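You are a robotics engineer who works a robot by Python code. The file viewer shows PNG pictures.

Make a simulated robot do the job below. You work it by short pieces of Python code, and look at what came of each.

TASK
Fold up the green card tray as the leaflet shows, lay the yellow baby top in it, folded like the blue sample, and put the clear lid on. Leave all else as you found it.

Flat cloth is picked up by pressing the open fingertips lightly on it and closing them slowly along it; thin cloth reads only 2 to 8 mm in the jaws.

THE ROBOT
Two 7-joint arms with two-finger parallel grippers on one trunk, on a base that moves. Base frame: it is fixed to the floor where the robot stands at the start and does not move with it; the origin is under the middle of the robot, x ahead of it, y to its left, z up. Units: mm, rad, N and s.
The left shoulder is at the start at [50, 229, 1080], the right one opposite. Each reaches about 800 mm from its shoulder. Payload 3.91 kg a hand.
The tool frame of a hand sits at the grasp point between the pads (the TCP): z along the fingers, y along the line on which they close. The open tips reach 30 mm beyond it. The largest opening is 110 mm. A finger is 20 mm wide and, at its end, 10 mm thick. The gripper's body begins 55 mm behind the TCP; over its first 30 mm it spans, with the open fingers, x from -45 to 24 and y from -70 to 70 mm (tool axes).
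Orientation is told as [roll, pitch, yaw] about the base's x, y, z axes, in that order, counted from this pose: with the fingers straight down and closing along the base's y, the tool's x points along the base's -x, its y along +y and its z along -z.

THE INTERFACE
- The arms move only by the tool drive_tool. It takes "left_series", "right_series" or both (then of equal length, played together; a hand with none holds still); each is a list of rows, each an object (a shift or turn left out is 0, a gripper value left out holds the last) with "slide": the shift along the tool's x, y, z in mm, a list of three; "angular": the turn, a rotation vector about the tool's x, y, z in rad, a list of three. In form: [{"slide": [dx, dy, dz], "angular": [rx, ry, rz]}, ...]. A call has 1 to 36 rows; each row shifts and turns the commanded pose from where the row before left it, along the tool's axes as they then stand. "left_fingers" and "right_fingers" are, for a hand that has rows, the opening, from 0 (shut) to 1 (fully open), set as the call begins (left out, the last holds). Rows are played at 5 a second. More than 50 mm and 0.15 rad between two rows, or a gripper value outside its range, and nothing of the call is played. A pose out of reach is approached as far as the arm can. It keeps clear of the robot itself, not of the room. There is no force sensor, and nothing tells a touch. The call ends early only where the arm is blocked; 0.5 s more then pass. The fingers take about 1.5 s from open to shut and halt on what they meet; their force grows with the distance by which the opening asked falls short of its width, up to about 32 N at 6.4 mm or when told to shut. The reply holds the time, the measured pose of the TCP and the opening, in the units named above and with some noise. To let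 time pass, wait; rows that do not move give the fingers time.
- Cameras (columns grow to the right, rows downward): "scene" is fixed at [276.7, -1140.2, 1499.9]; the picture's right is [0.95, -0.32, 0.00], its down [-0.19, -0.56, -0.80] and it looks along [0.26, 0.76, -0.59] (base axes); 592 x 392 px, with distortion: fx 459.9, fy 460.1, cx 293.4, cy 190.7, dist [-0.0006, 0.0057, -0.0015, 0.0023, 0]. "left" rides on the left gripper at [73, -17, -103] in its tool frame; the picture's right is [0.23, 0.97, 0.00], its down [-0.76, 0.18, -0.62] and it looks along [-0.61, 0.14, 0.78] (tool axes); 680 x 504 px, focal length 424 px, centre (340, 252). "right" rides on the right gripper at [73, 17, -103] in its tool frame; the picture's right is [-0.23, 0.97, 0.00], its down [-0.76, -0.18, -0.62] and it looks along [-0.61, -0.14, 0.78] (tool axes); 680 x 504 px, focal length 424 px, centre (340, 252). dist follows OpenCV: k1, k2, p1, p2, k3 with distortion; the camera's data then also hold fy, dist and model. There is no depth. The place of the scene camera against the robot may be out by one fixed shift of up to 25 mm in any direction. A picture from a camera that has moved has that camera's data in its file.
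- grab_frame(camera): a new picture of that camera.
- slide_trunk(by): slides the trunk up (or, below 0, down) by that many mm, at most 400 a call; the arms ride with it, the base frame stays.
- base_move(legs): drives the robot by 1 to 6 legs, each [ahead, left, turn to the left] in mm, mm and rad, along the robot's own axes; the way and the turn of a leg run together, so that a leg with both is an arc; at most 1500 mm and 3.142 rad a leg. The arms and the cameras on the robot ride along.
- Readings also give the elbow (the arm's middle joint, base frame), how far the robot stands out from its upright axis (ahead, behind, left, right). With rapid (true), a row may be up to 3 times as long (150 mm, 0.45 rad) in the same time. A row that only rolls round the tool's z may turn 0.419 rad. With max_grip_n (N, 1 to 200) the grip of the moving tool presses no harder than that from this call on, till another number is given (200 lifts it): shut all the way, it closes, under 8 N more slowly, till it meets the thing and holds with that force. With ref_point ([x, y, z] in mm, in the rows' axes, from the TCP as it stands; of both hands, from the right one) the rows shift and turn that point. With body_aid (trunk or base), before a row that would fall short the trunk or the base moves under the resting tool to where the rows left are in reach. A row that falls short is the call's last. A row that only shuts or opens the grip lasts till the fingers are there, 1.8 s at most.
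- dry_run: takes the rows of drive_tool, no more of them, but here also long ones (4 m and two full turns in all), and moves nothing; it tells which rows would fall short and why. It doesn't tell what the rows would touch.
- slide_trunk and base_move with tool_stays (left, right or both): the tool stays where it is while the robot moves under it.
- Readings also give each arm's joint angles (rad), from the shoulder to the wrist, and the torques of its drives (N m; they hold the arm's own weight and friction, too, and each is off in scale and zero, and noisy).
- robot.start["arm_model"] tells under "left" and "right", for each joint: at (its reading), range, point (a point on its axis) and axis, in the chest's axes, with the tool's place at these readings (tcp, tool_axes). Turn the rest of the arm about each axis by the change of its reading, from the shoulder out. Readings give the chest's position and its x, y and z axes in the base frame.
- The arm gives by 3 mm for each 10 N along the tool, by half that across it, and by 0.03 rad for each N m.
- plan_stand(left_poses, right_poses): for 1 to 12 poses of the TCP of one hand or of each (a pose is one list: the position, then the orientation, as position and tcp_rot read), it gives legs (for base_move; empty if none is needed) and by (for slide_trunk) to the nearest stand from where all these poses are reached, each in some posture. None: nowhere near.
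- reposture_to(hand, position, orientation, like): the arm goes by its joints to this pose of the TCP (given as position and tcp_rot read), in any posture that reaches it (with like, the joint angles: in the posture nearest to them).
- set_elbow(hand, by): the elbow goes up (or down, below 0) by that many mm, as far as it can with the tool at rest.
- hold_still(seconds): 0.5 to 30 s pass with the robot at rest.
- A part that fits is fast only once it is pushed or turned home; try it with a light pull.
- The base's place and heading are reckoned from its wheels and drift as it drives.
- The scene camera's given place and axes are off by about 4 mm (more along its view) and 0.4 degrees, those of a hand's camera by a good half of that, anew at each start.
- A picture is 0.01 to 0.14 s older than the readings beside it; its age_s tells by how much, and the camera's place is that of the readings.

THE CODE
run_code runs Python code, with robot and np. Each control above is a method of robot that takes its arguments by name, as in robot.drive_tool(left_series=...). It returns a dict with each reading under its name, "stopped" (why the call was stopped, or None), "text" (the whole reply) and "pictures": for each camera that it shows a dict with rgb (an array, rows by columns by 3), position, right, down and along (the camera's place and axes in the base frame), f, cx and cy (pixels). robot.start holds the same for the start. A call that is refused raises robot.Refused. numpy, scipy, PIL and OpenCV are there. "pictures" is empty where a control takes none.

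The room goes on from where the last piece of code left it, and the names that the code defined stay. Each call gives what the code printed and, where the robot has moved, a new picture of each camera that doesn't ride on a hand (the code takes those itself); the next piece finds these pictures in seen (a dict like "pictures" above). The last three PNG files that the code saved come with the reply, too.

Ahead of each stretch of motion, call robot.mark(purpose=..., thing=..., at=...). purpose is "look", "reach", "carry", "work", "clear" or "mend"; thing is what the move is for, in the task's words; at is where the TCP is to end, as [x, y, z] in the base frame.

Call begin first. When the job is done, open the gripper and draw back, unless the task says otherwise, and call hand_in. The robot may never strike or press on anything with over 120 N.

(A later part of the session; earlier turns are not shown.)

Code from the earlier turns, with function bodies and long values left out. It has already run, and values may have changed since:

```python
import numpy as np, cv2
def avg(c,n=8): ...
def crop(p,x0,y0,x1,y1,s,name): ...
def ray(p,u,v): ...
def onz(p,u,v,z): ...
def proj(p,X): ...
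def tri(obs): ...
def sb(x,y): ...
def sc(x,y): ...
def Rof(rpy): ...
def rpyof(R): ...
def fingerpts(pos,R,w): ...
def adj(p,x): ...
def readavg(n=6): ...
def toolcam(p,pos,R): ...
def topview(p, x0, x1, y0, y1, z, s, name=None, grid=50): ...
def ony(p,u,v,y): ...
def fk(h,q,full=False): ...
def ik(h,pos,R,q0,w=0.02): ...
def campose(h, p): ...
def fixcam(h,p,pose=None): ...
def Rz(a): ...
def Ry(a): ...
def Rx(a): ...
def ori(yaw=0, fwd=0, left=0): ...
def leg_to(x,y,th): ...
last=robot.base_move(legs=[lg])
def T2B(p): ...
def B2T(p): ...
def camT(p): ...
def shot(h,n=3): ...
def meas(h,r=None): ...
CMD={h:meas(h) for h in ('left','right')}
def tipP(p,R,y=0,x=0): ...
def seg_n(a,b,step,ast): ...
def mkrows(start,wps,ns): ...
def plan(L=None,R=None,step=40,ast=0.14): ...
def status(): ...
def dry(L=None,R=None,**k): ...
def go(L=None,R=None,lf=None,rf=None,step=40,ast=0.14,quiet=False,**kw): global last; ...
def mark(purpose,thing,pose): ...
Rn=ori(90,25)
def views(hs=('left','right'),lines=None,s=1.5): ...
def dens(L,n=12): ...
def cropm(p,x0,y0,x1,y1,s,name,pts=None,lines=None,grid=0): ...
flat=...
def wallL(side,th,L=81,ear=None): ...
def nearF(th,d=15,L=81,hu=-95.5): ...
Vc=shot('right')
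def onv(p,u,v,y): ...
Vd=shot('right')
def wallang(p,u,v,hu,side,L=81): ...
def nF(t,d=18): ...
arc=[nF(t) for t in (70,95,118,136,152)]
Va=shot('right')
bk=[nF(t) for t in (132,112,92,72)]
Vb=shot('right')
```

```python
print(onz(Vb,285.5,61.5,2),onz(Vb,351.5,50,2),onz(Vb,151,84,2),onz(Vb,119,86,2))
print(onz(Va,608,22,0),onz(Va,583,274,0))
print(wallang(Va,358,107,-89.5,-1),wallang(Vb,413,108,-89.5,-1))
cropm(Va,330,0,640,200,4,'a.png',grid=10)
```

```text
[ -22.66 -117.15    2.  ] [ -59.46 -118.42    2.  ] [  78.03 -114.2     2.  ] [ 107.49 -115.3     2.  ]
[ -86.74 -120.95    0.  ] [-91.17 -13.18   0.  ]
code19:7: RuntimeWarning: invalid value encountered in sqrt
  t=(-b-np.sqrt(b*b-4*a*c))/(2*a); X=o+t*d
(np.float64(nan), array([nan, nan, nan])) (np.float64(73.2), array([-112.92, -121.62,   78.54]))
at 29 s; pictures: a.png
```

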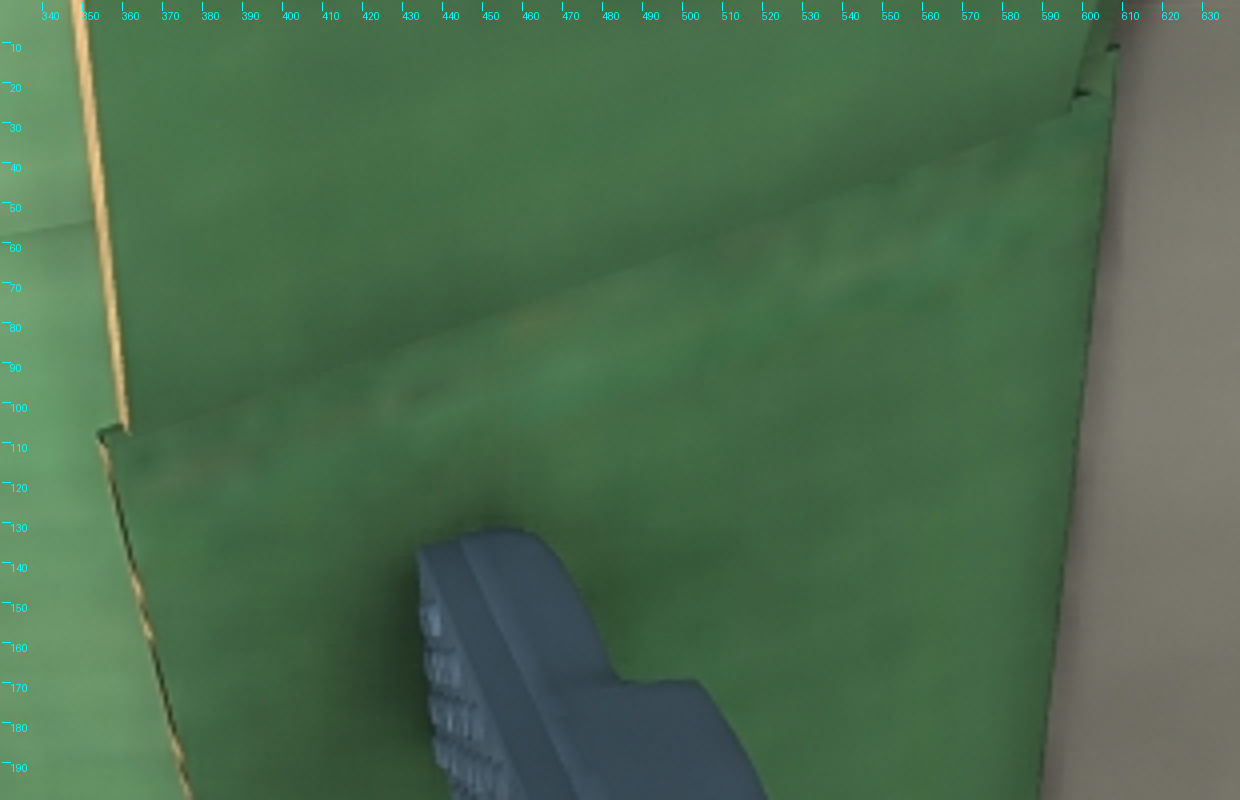

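```python
Rf=Rz(2)@ori(90,-3)
up=(CMD['right'][0]-Rn[:,2]*35,Rn)
mid=tipP([20,-100,110],ori(91,10))
hov=tipP([197,-98,22],Rf,-55)
mark('reach','far long wall of the green card tray',hov)
go(R=[up,mid,hov],rf=110)
BX=dict(c=np.array([5.4,1.7,0]),a=2.0)
def bx(P): return np.array(P,float)@Rz(BX['a']).T+BX['c']
def bl(lines): return [bx(L) for L in lines]
flat=[[(-98,-123,2),(98,-123,2),(98,123,2),(-98,123,2),(-98,-123,2)],[(98,-120.5,2),(179,-120.5,2),(179,120.5,2),(98,120.5,2)]]
V=views(('right',),lines=bl(flat))
p=V['right']; topview(p,60,230,-170,30,2,6,'b.png',grid=10)
```

```text
9 rows t 31.2
left tip [12.  43.3  2.7] err [ 1.9 -1.7  5.2] rot [-0.   -0.01  0.01] w 109.9 q [ 1.03  0.31 -1.52  1.43  1.07 -1.38  1.16]
right tip [138.  -98.4  25.7] err [-4.1  1.4  0.9] rot [0.01 0.   0.  ] w 109.9 q [ 1.16  0.13 -1.4   0.72  1.25 -1.38 -1.01]
at 31 s; pictures: scene, a.png, b.png
```

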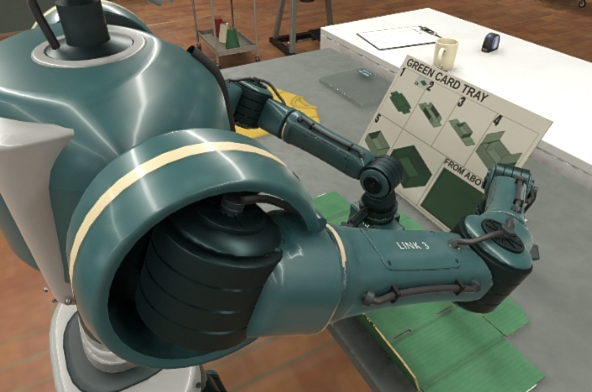

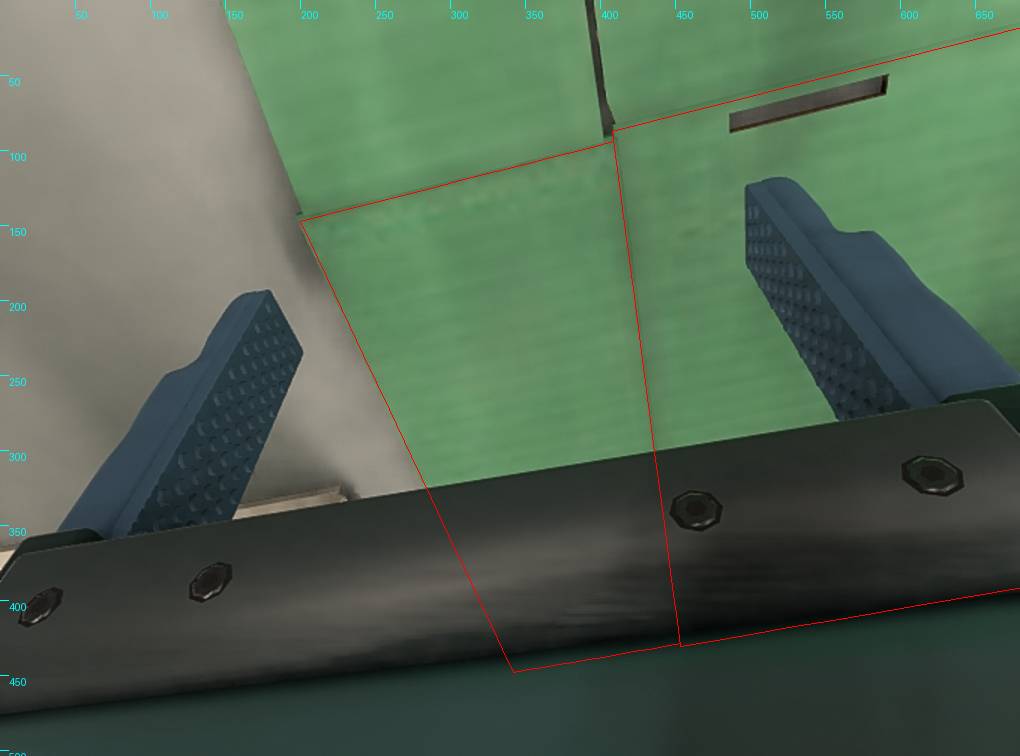

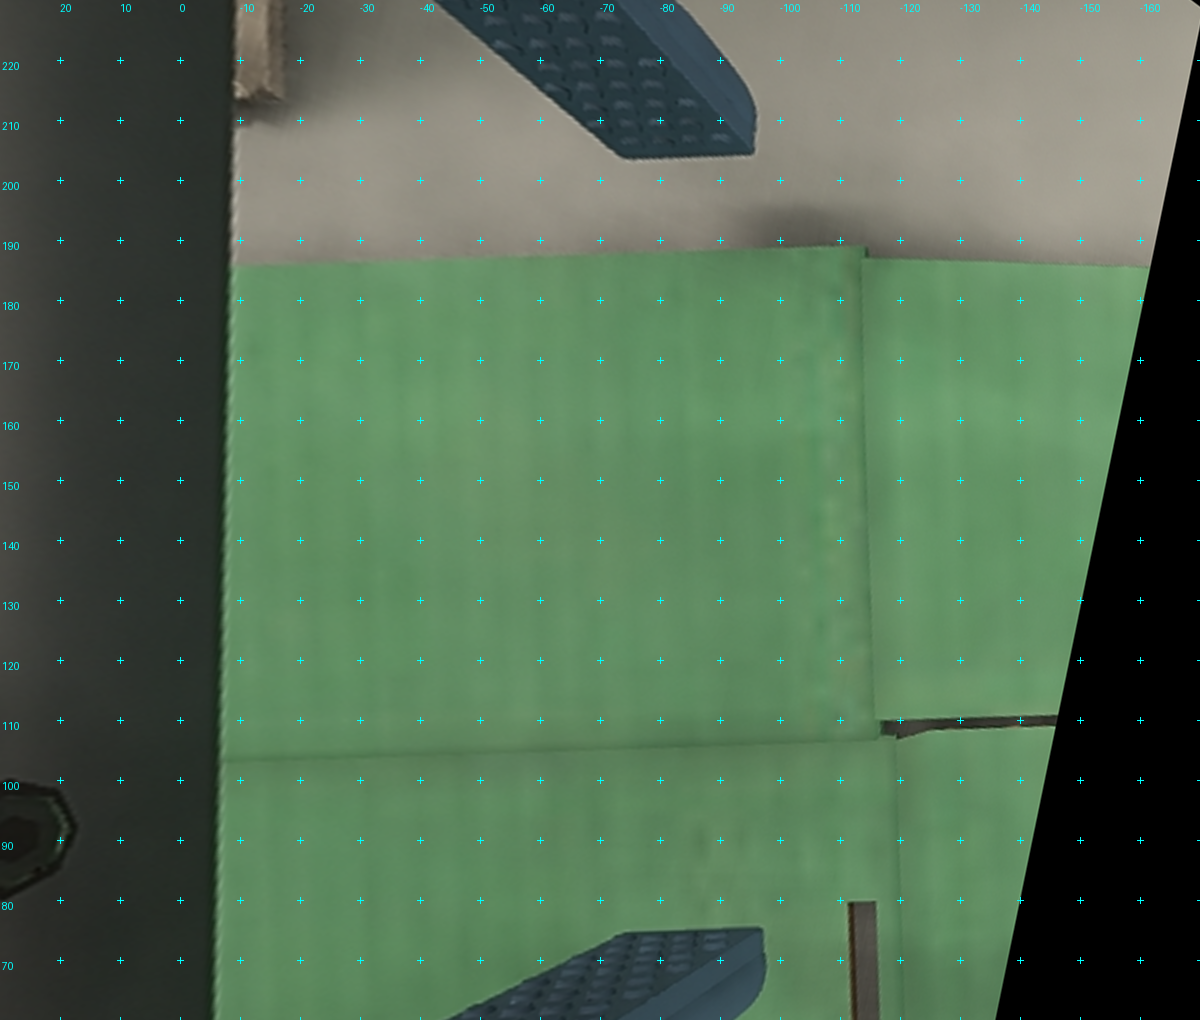

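```python
def sync(*hs):
    for h in hs: CMD[h]=meas(h)
def pad(h,y,x=0):
    p,R=meas(h); return (p+R@np.array([x,y,30.])).round(1)
sync('right')
p0=tipP([194,-96,-1.5],Rf,-55)
go(R=[p0],step=10); print(pad('right',-55),pad('right',55),last['right_joint torques'])
p1=tipP([184.5,-96.3,-1.2],Rf,-55)
go(R=[p1],step=4); print(pad('right',-55),pad('right',55),last['right_joint torques'])
V=views(('right',),lines=bl(flat))
cropm(V['right'],140,130,280,290,7,'b.png',grid=10)
```

```text
3 rows t 32.2
left tip [12.2 43.3  2.7] err [ 1.9 -1.7  5.2] rot [ 0.   -0.01  0.01] w 109.9 q [ 1.03  0.31 -1.52  1.43  1.07 -1.38  1.16]
right tip [140.3 -98.1   2.8] err [1.1 0.  1.5] rot [-0.01 -0.01 -0.  ] w 109.5 q [ 1.13  0.08 -1.4   0.61  1.23 -1.34 -1.05]
[195.2 -96.3   0.2] [ 85.4 -99.9   5.5] [13.6, -0.79, 1.76, 2.47, 0.08, 0.19, 0.0]
3 rows t 33.0
left tip [12.1 43.3  2.7] err [ 1.9 -1.7  5.2] rot [ 0.   -0.01  0.01] w 109.9 q [ 1.03  0.31 -1.52  1.43  1.08 -1.38  1.16]
right tip [134.1 -98.8   3. ] err [ 4.2 -0.5  1.4] rot [-0.01 -0.01 -0.  ] w 109.9 q [ 1.12  0.12 -1.41  0.71  1.22 -1.34 -1.  ]
[189.1 -97.    0.8] [  79.2 -100.7    5.2] [11.7, -0.58, 1.92, 2.15, 0.46, -0.83, -0.09]
at 33 s; pictures: scene, a.png, b.png
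```

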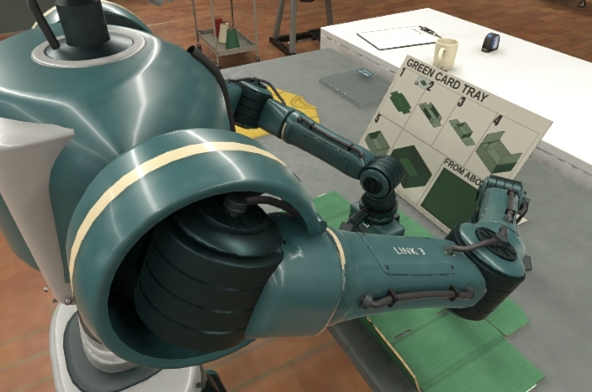

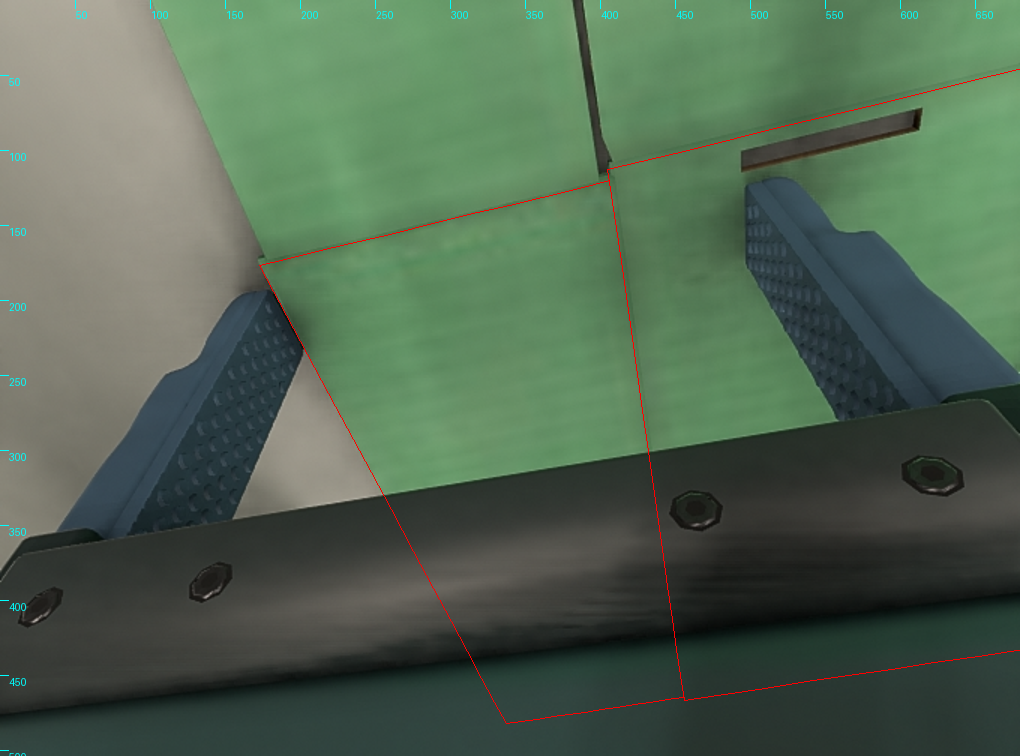

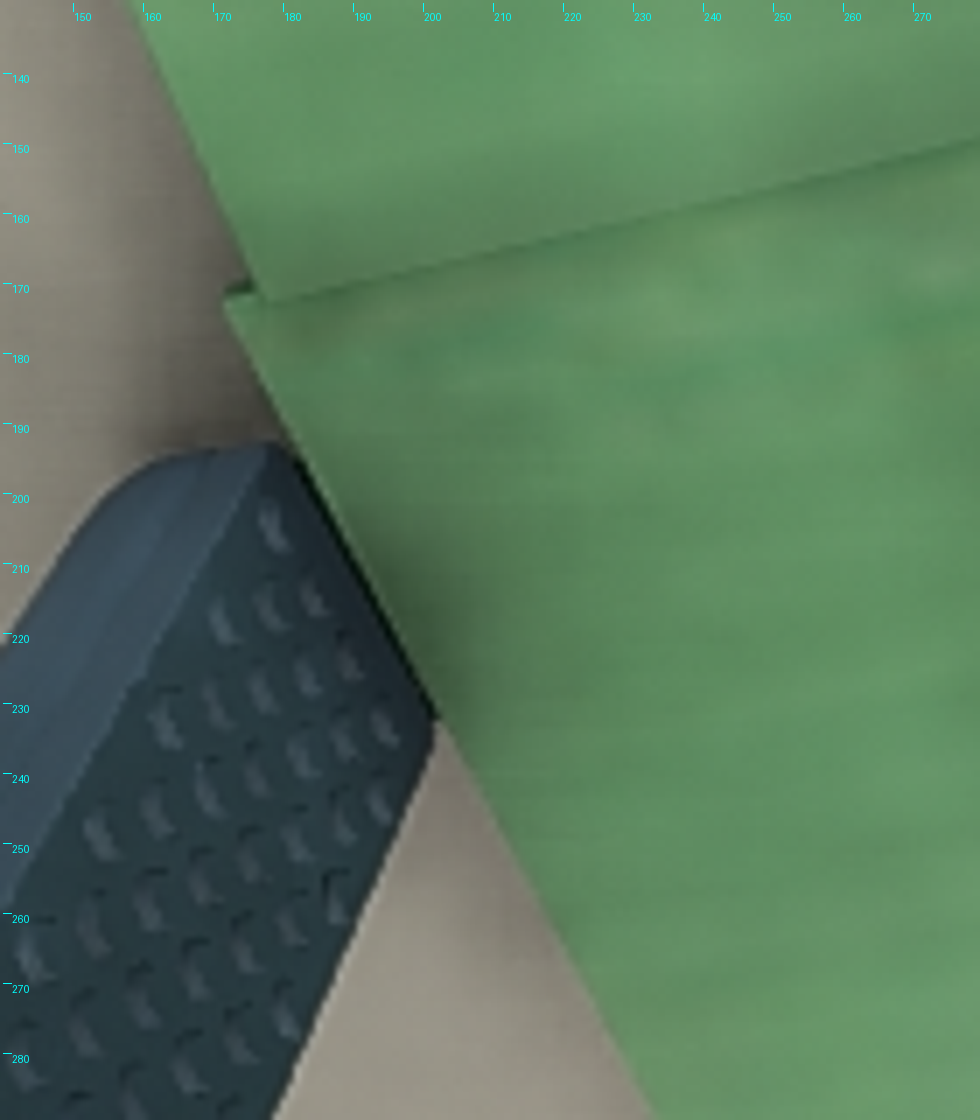

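```python
def farP(th,r,dz=0):
    t=np.radians(th); q=bx([98+r*np.cos(t),-101,0.3+r*np.sin(t)+dz]); q[0]-=0.6
    return tipP(q,Rf,-55)
print(farP(0,82)[0]+Rf@[0,-55,30])
arc=[farP(-0.5,77.2),farP(2,77.2),farP(7,77.3),farP(14,77.5),farP(22,77.5),farP(30,77.5)]
mark('work','far long wall of the green card tray',arc[-1])
go(R=arc,step=12); print(pad('right',-55),pad('right',55),last['right_joint torques'])
V=views(('right',),lines=bl(flat))
```

```text
[188.22 -92.96   0.3 ]
6 rows t 35.5
left tip [ 9.9 43.8  3.3] err [-0.3 -1.2  5.8] rot [ 0.   -0.    0.01] w 109.8 q [ 1.03  0.31 -1.52  1.43  1.08 -1.39  1.16]
right tip [123.2 -94.8  41.8] err [ 4.8  0.8 -0.1] rot [-0.01 -0.    0.  ] w 109.9 q [ 1.18  0.21 -1.43  0.92  1.25 -1.43 -0.89]
[178.1 -92.8  39. ] [ 68.3 -96.7  44.7] [15.06, -0.69, 3.33, 2.29, 0.12, -0.08, -0.06]
at 35 s; pictures: scene, a.png
```

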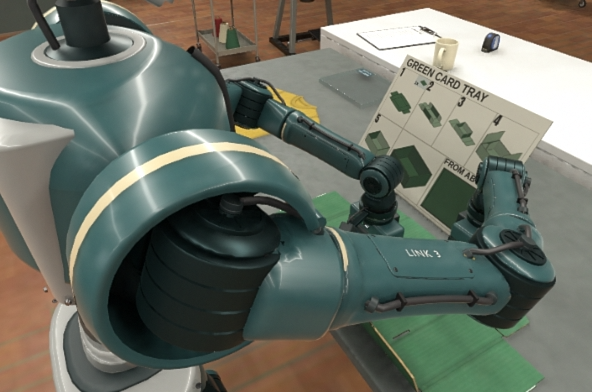

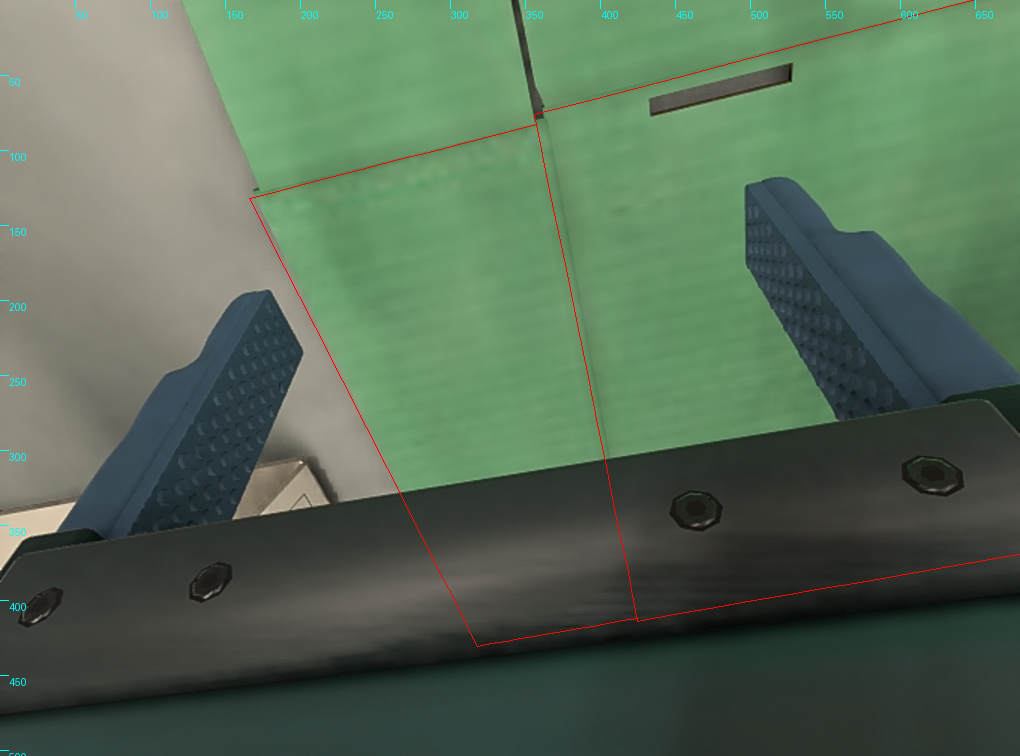

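```python
p=V['right']; print(onz(p,172,127,2),onz(p,266,328,2),onz(p,364,80,2),onz(p,402,305,2))
sync('right')
p0=tipP([195,-93,-1.2],Rf,-55)
mark('mend','far long wall of the green card tray',p0)
go(R=[tipP([195,-93,12],Rf,-55),p0],step=16); print(pad('right',-55),pad('right',55),last['right_joint torques'])
p1=tipP([180,-93.5,-1.0],Rf,-55)
go(R=[p1],step=5); print(pad('right',-55),pad('right',55),last['right_joint torques'],last['left_joint torques'])
V=views(('right',),lines=bl(flat))
cropm(V['right'],140,130,280,290,7,'b.png',grid=10)
```

```text
[ 185.24 -113.86    2.  ] [184.13  10.85   2.  ] [ 104.75 -115.61    2.  ] [103.46  11.7    2.  ]
3 rows t 36.5
left tip [ 9.9 43.8  3.3] err [-0.3 -1.2  5.8] rot [ 0.   -0.01  0.01] w 109.8 q [ 1.03  0.31 -1.52  1.43  1.08 -1.39  1.15]
right tip [139.  -95.2   3. ] err [-1.4 -0.4  1.4] rot [ 0.   -0.01 -0.  ] w 109.4 q [ 1.13  0.09 -1.42  0.65  1.24 -1.33 -1.03]
[193.9 -93.5   0.7] [ 84.1 -96.9   5.3] [13.14, -0.3, 1.92, 2.37, 0.04, 0.37, -0.04]
4 rows t 37.8
left tip [ 8.4 43.6  1.7] err [-1.6 -1.4  4.2] rot [-0.  0. -0.] w 109.8 q [ 1.03  0.31 -1.52  1.43  1.08 -1.39  1.15]
right tip [127.  -98.1   3.4] err [ 1.3 -2.7  1.6] rot [ 0.   -0.02 -0.01] w 109.9 q [ 1.12  0.16 -1.42  0.8   1.22 -1.34 -0.95]
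[181.9 -96.6   1.5] [ 72.  -99.6   5.3] [10.22, -2.84, 2.0, 4.01, 1.1, -1.16, -0.12] [10.79, 0.32, 4.17, -0.74, -0.41, 1.2, -0.18]
at 38 s; pictures: scene, a.png, b.png
```

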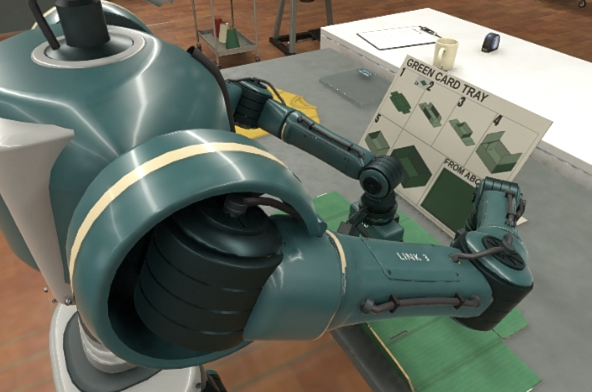

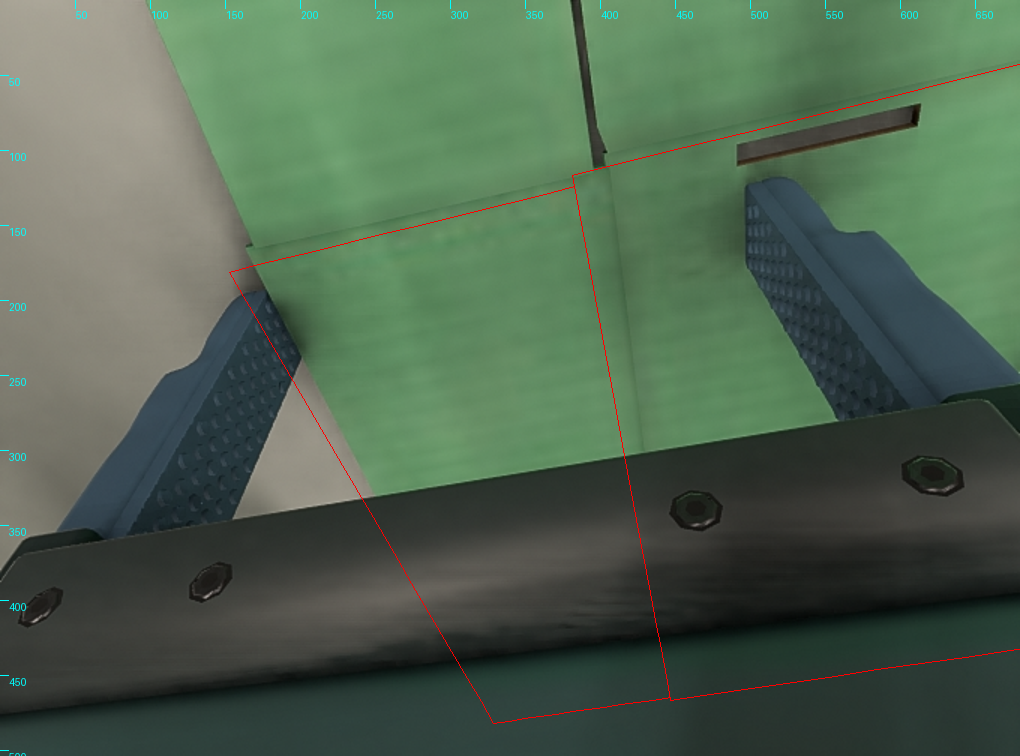

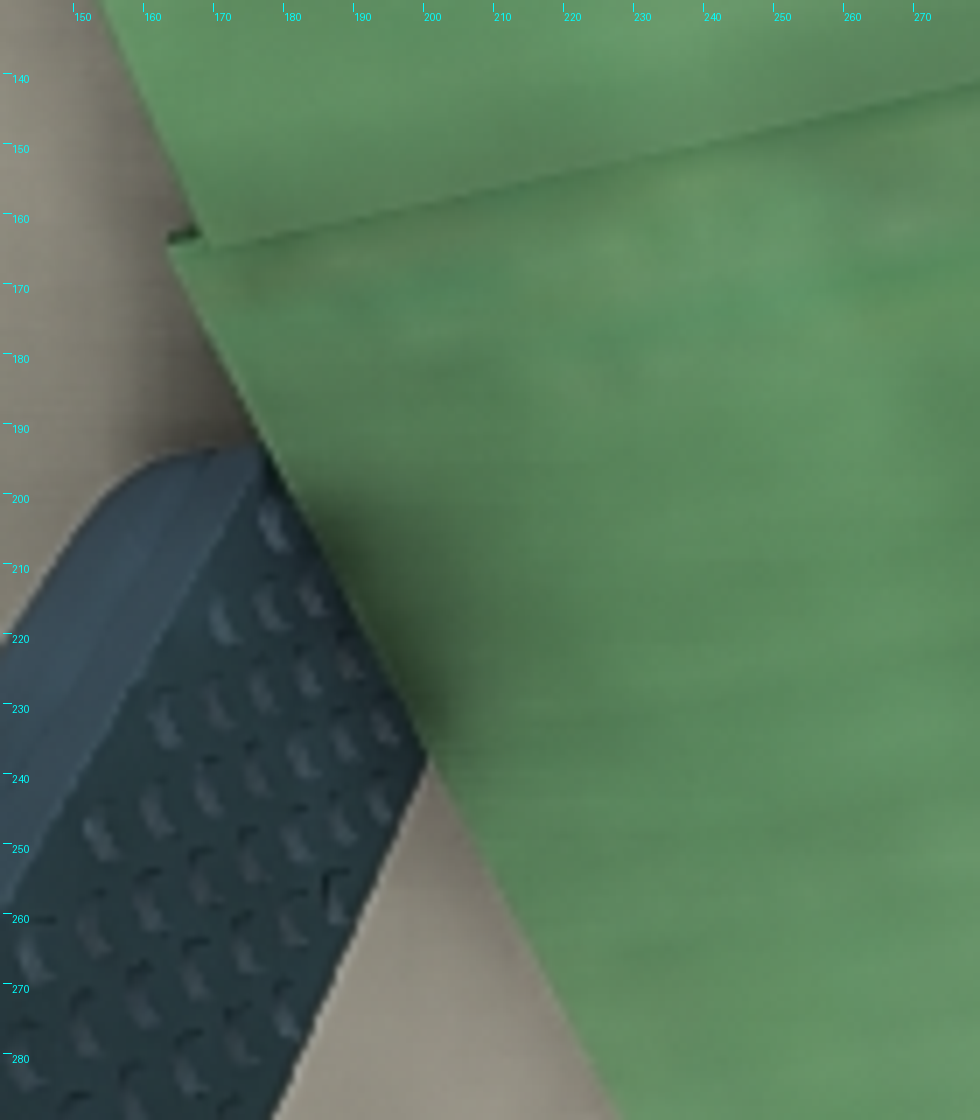

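```python
def farQ(th,r,hu=98.,v=-94.5):
    t=np.radians(th); return tipP([hu+r*np.cos(t),v,0.3+r*np.sin(t)],Rf,-55)
arc=[farQ(1,81.3),farQ(4,80.8),farQ(9,80.3),farQ(15,80)]
mark('work','far long wall of the green card tray',arc[-1])
go(R=arc,step=12); print(pad('right',-55),pad('right',55),last['right_joint torques'])
V=views(('right',),lines=bl(flat))
cropm(V['right'],140,130,280,290,7,'b.png',grid=10)
```

```text
4 rows t 39.0
left tip [ 8.8 43.9  1.7] err [-1.1 -1.1  4.2] rot [-0.    0.   -0.01] w 109.9 q [ 1.03  0.31 -1.52  1.44  1.08 -1.39  1.15]
right tip [ 119.6 -101.2   21.4] err [-0.9 -4.6 -2.4] rot [-0.01 -0.01 -0.01] w 109.9 q [ 1.15  0.21 -1.44  0.9   1.25 -1.39 -0.89]
[174.6 -99.8  18.8] [  64.7 -102.6   24. ] [13.52, -3.97, 3.06, 4.88, 1.22, -0.63, -0.23]
at 39 s; pictures: scene, a.png, b.png
```

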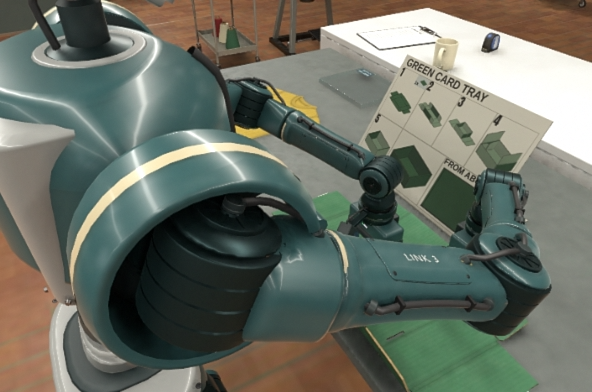

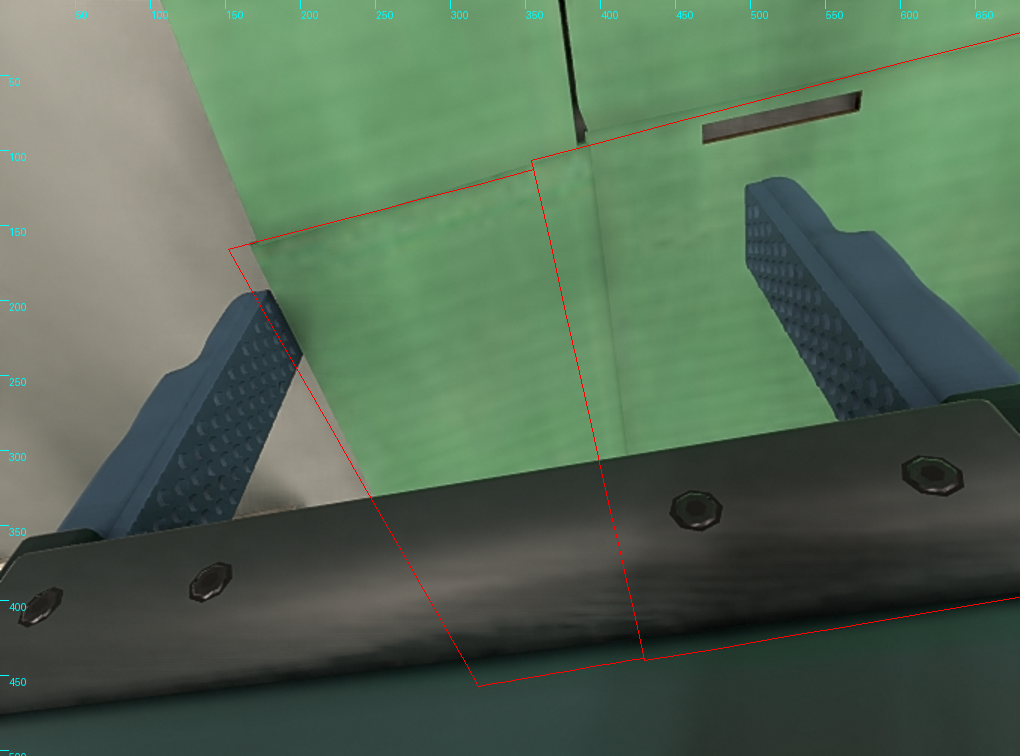

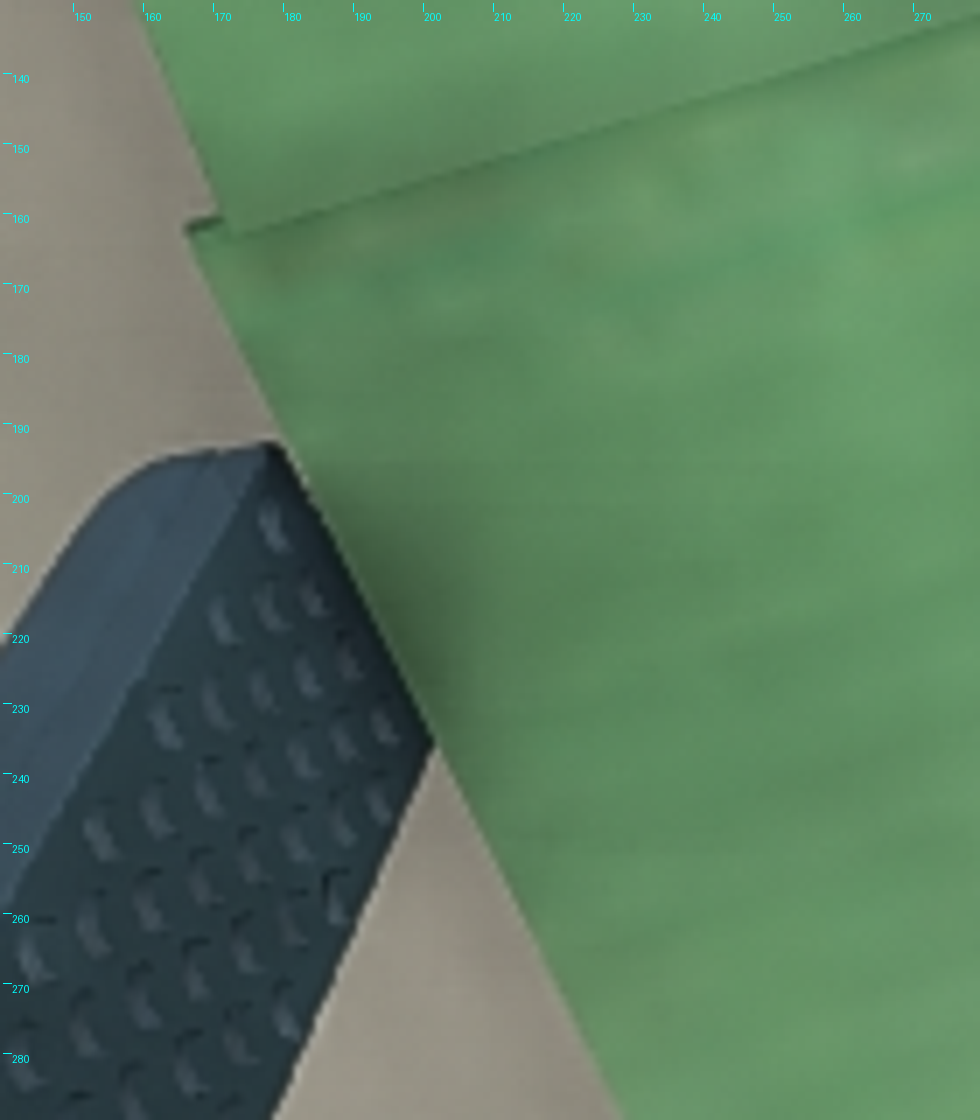

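```python
def farQ(th,r,hu=95.3,v=-94.5,dz=2.):
    t=np.radians(th); return tipP([hu+r*np.cos(t),v,0.3+dz+r*np.sin(t)],Rf,-55)
arc=[farQ(18,81.2),farQ(25,80.3),farQ(33,79),farQ(42,77.5),farQ(52,75),farQ(66,70),farQ(85,64)]
Lq=(CMD['left'][0]+[0,0,-2],CMD['left'][1])
mark('work','far long wall of the green card tray',arc[-1])
go(L=[Lq]+[Lq]*6,R=arc,step=25); print(pad('right',-55),pad('right',55),last['right_joint torques'])
V=views(('right','left'),lines=bl(flat))
```

```text
7 rows t 40.9
left tip [ 8.6 43.6  1.7] err [-1.3 -1.4  6.2] rot [-0.    0.   -0.01] w 109.9 q [ 1.03  0.31 -1.52  1.43  1.08 -1.39  1.14]
right tip [ 44.4 -96.7  73.1] err [-1.9 -0.4  4.2] rot [ 0.   -0.01 -0.  ] w 109.9 q [ 1.16  0.44 -1.44  1.46  1.24 -1.5  -0.58]
[ 99.3 -94.9  70.8] [-10.5 -98.4  75.4] [10.76, 0.01, 3.29, 2.73, 0.6, -0.64, -0.08]
at 41 s; pictures: scene, a.png, b.png
```

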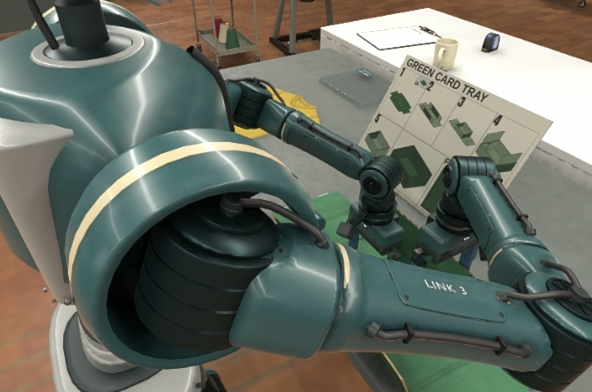

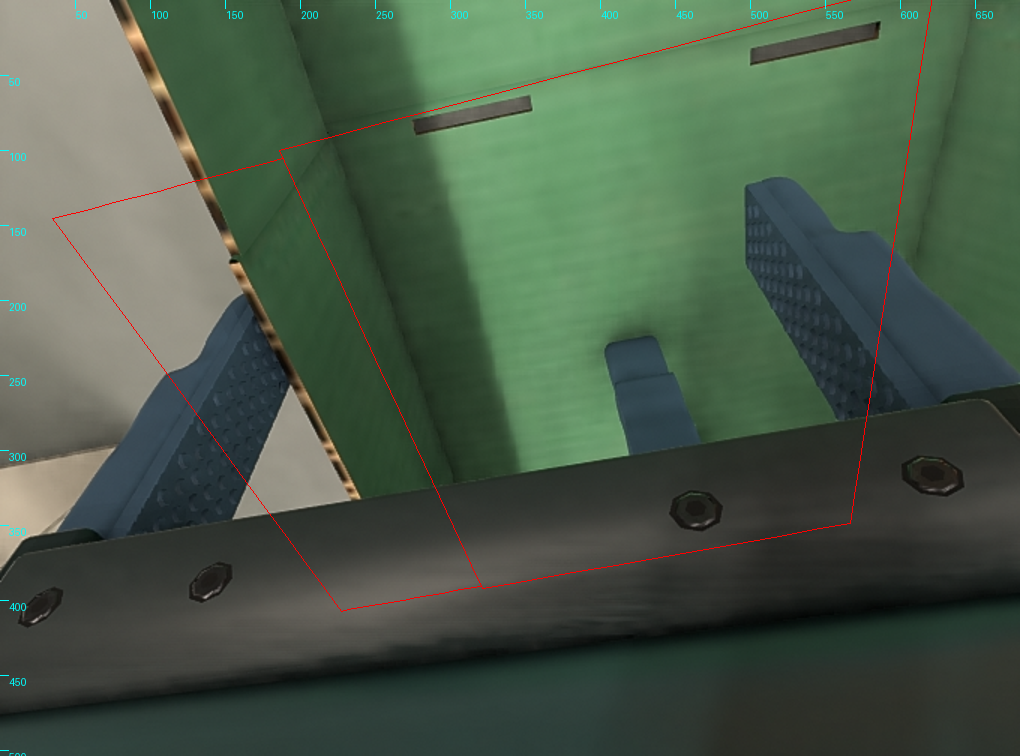

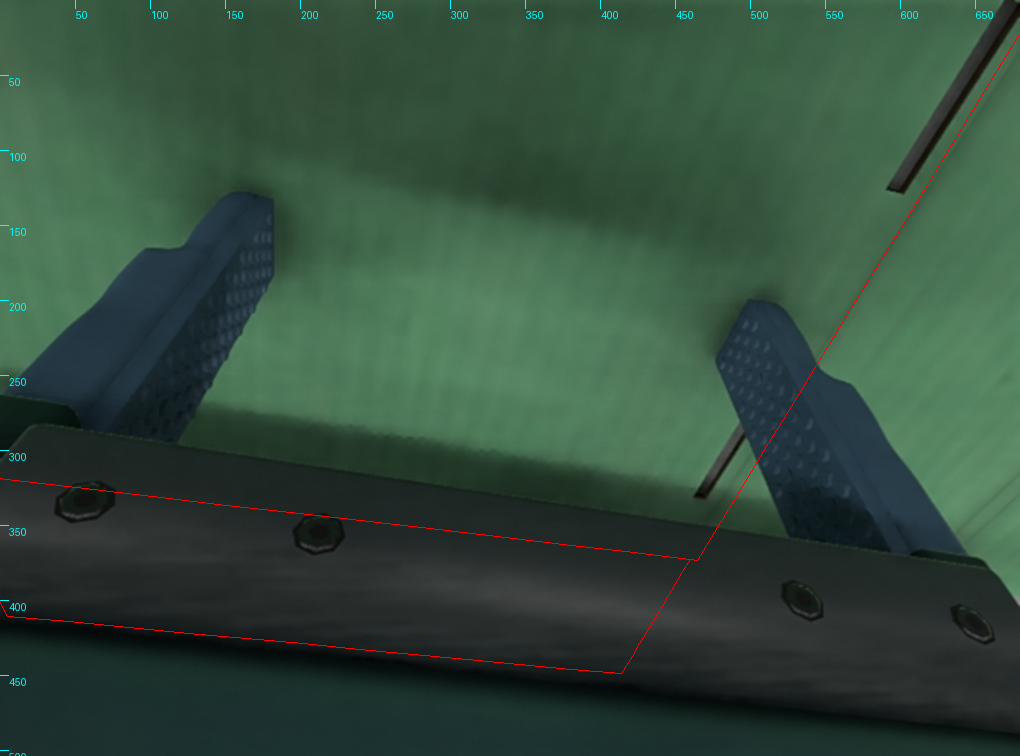

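```python
def fitbox(obs,z=2):
    # obs: list of (picture,u,v,(bu,bv))
    P=np.array([onz(p,u,v,z)[:2] for p,u,v,m in obs]); M=np.array([m for *_,m in obs],float)
    Pc,Mc=P-P.mean(0),M-M.mean(0); a=np.degrees(np.arctan2((Mc[:,0]*Pc[:,1]-Mc[:,1]*Pc[:,0]).sum(),(Mc*Pc).sum()))
    c=P.mean(0)-Rz(a)[:2,:2]@M.mean(0); BX['c']=np.r_[c,0]; BX['a']=a
    print('box',c,round(a,2),'res',(M@Rz(a)[:2,:2].T+c-P).round(1).tolist())
p=V['right']; q=V['left']
print(onz(q,596,127,2))
fitbox([(p,276.7,84.7,(69.7,-116.5)),(p,353.7,68.2,(33.3,-116.5)),(p,500,37.5,(-33.3,-116.5)),(p,585.5,20,(-69.7,-116.5)),(q,596.5,127,(-33.3,116.5))])
def farQ(th,r):
    t=np.radians(th); return tipP(bx([98+r*np.cos(t)+np.sin(t),-97,1+r*np.sin(t)-np.cos(t)])+[1,0,-1],Rf,-55)
arc=[farQ(t,67) for t in (100,115,128,139)]
mark('work','far long wall of the green card tray',arc[-1])
go(R=arc,step=25); print(pad('right',-55),last['right_joint torques'])
Va=shot('right'); cropm(Va,0,0,680,504,1.5,'b.png',lines=bl(flat[:1]),grid=50)
last=robot.hold_still(seconds=2)
bk=[farQ(t,67) for t in (120,100,80,62)]
mark('clear','far long wall of the green card tray',bk[-1])
go(R=bk,step=30)
Vb=shot('right'); cropm(Vb,0,0,680,504,1.5,'a.png',lines=bl(flat[:1]),grid=50)
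```

```text
[-33.23 117.36   2.  ]
box [-2.72  1.38] -1.11 res [[0.5, -0.8], [0.3, -0.4], [-0.4, 0.1], [0.1, 0.2], [-0.5, 1.0]]
4 rows t 42.0
left tip [ 8.5 42.3  2.9] err [-1.5 -2.6  7.4] rot [-0.    0.   -0.01] w 109.9 q [ 1.03  0.31 -1.52  1.43  1.08 -1.39  1.14]
right tip [-10.6 -97.3  50.8] err [-0.7  1.1  3.3] rot [ 0.   -0.02 -0.  ] w 109.9 q [ 1.08  0.52 -1.47  1.68  1.16 -1.48 -0.44]
[ 44.3 -95.6  48.8] [7.77, 1.02, 2.05, 3.85, 0.9, -0.39, -0.06]
4 rows t 45.6
left tip [ 8.5 42.3  2.9] err [-1.5 -2.6  7.4] rot [-0.    0.   -0.01] w 109.9 q [ 1.03  0.31 -1.52  1.43  1.08 -1.39  1.14]
right tip [ 71.3 -99.2  62.4] err [-0.6  0.8  0.9] rot [ 0.  0. -0.] w 109.9 q [ 1.15  0.38 -1.42  1.3   1.24 -1.49 -0.69]
at 46 s; pictures: scene, b.png, a.png
```

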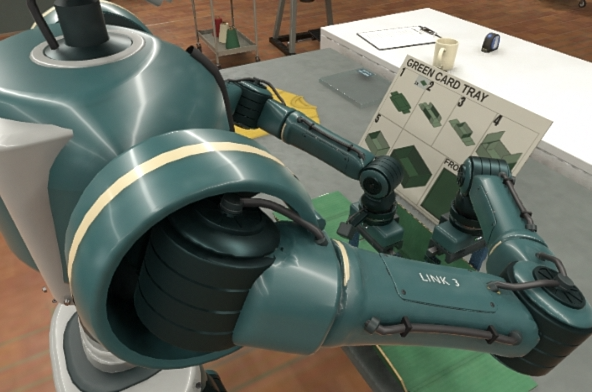

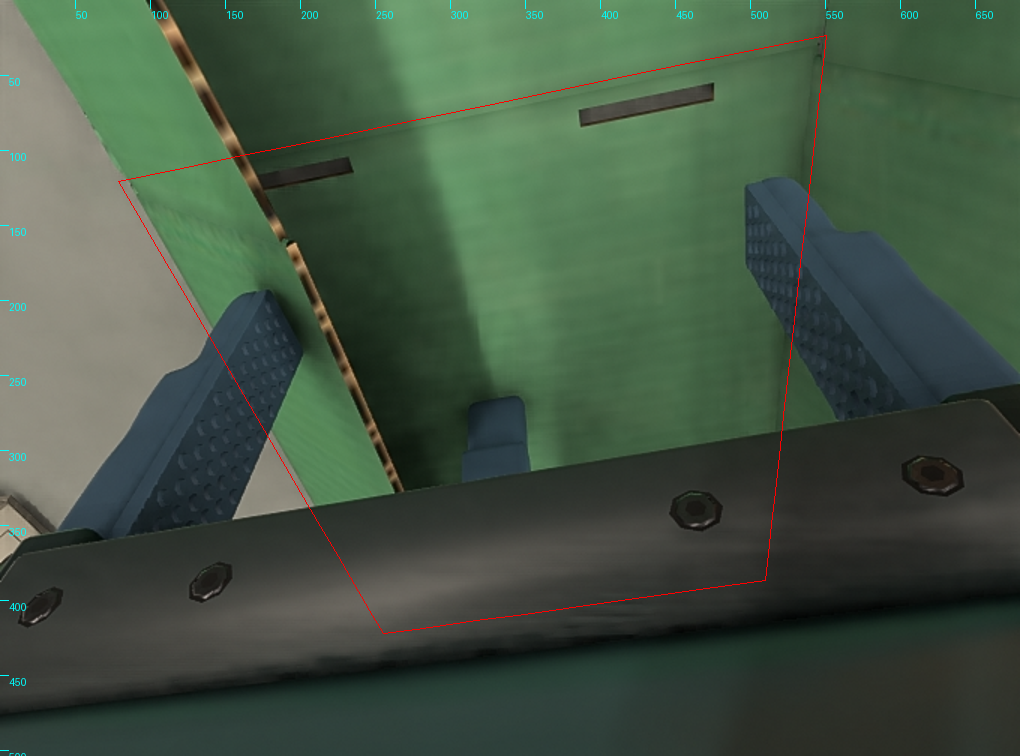

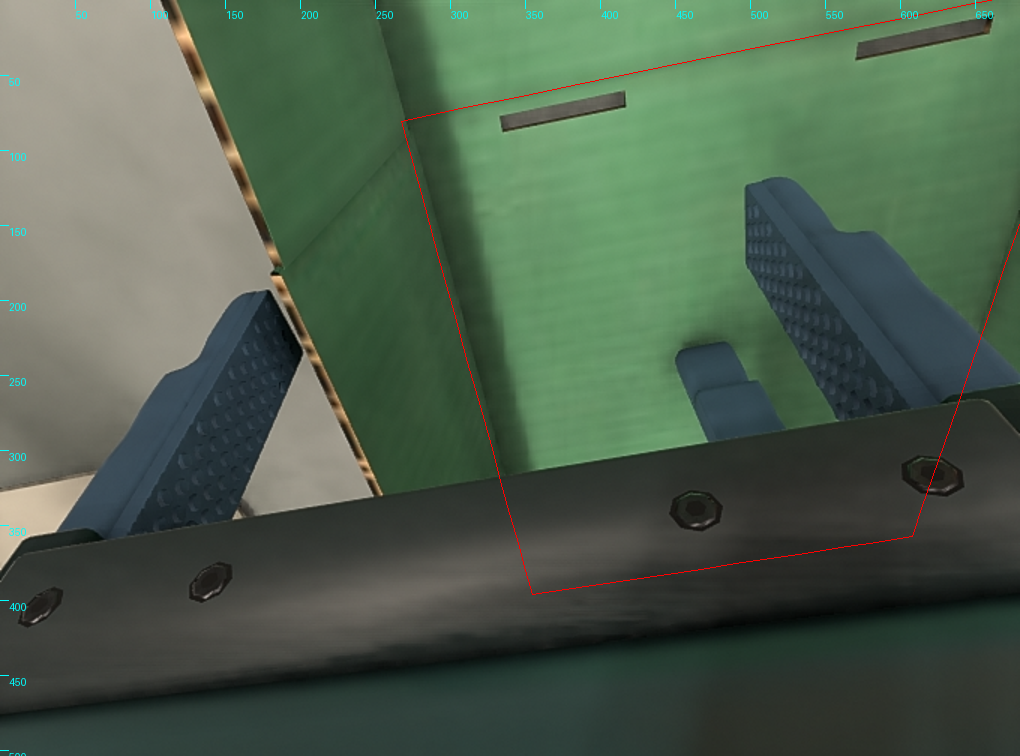

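```python
def inbox(p):
    q=dict(p); Rb=Rz(BX['a']); q['position']=Rb.T@(p['position']-BX['c'])
    for k in ('right','down','along'): q[k]=Rb.T@p[k]
    return q
fitbox([(Vb,334,82.5,(69.7,-116.5)),(Vb,416.5,66,(33.3,-116.5)),(Vb,571,34,(-33.3,-116.5)),(Vb,660,17,(-69.7,-116.5)),(q,596.5,127,(-33.3,116.5))])
print(wallang(inbox(Va),194,162,98,1),wallang(inbox(Vb),184,183,98,1))
print(onv(inbox(Va),194,162,-120.5),onv(inbox(Vb),184,183,-120.5))
S1=shot('scene',6); cropm(S1,300,150,592,392,4,'a.png',lines=bl(flat[:1]+[wallL(-1,73),wallL(1,73)]),grid=20)
```

```text
box [-2.7   1.27] -1.24 res [[0.0, -0.4], [0.3, -0.4], [-0.2, 0.1], [0.1, -0.3], [-0.2, 1.0]]
(np.float64(139.2), array([  36.71, -116.65,   53.96])) (np.float64(75.1), array([ 118.78, -118.66,   79.29]))
[  32.91 -120.5    63.14] [ 117.05 -120.5    83.22]
at 46 s; pictures: a.png
```

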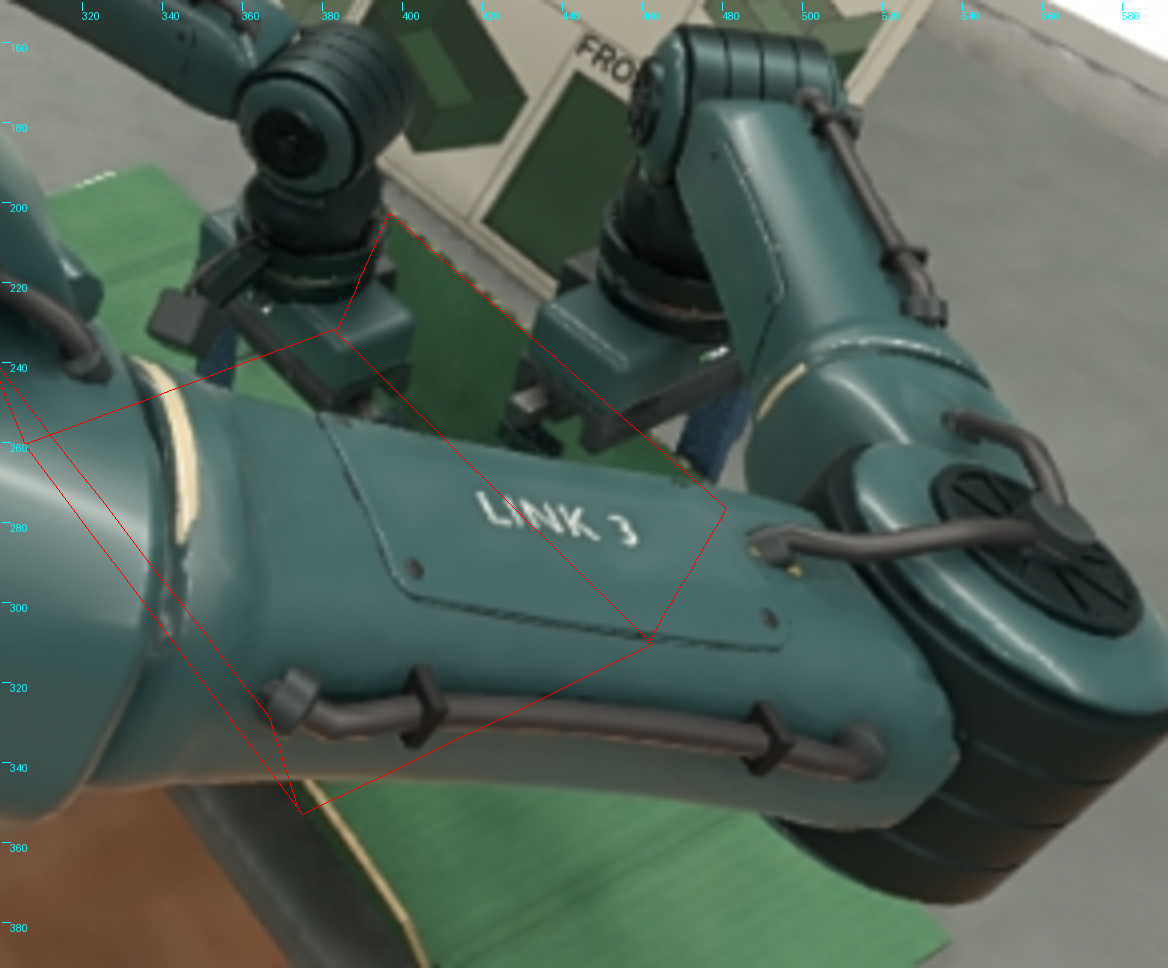

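```python
def earpt(side,end,phi,s,h,lam=15):
    l=np.radians(lam); f=np.radians(phi)
    w=np.array([side*np.sin(l),0,np.cos(l)]); n=np.array([-side*np.cos(l),0,np.sin(l)])
    return np.array([side*98,end*120.5,1])+h*w+s*(np.cos(f)*np.array([0,end,0])+np.sin(f)*n)
def earL(side,end,phi,lam=15):
    return [earpt(side,end,phi,s,h,lam) for s,h in ((0,3),(0,80),(71,74),(92,63),(92,8),(87,3),(0,3))]
def earK(side,end,phi,s=58,z=58,lam=15):
    h=75 if phi<=90 else 75-25*min(1,(phi-90)/30)
    P=earpt(side,end,phi,s,h,lam); P[2]=z
    if phi>90: P[0]-=side*8*min(1,(phi-90)/20)
    return P
def earPose(side,end,K):
    # hand with camera on the outer side of that end, closing along u
    R=Rz(BX['a'])@ori(-90*end)
    return tipP(bx(K),R,y=side*end*55,x=-10)
sync('right')
e0=earPose(1,-1,[129,-172,58])
arc=[earPose(1,-1,earK(1,-1,f)) for f in (15,40,65,90,112,133)]
dry(R=[e0]+arc,step=30)
mark('work','far right ear of the green card tray',arc[-1])
go(R=[e0]+arc,step=35)
V=views(('right',),lines=bl(flat[:1]+[earL(1,-1,133),earL(-1,-1,0,17)]))
```

```text
9 rows
every row is in reach
9 rows t 47.9
left tip [ 8.6 42.3  2.9] err [-1.4 -2.7  7.4] rot [-0.    0.   -0.01] w 109.9 q [ 1.04  0.31 -1.52  1.43  1.08 -1.39  1.15]
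right tip [ -0.  -92.   57.4] err [-2.3 -2.2 -0.6] rot [ 0.  0. -0.] w 109.9 q [ 1.09  0.5  -1.47  1.67  1.14 -1.48 -0.37]
at 48 s; pictures: scene, a.png
```

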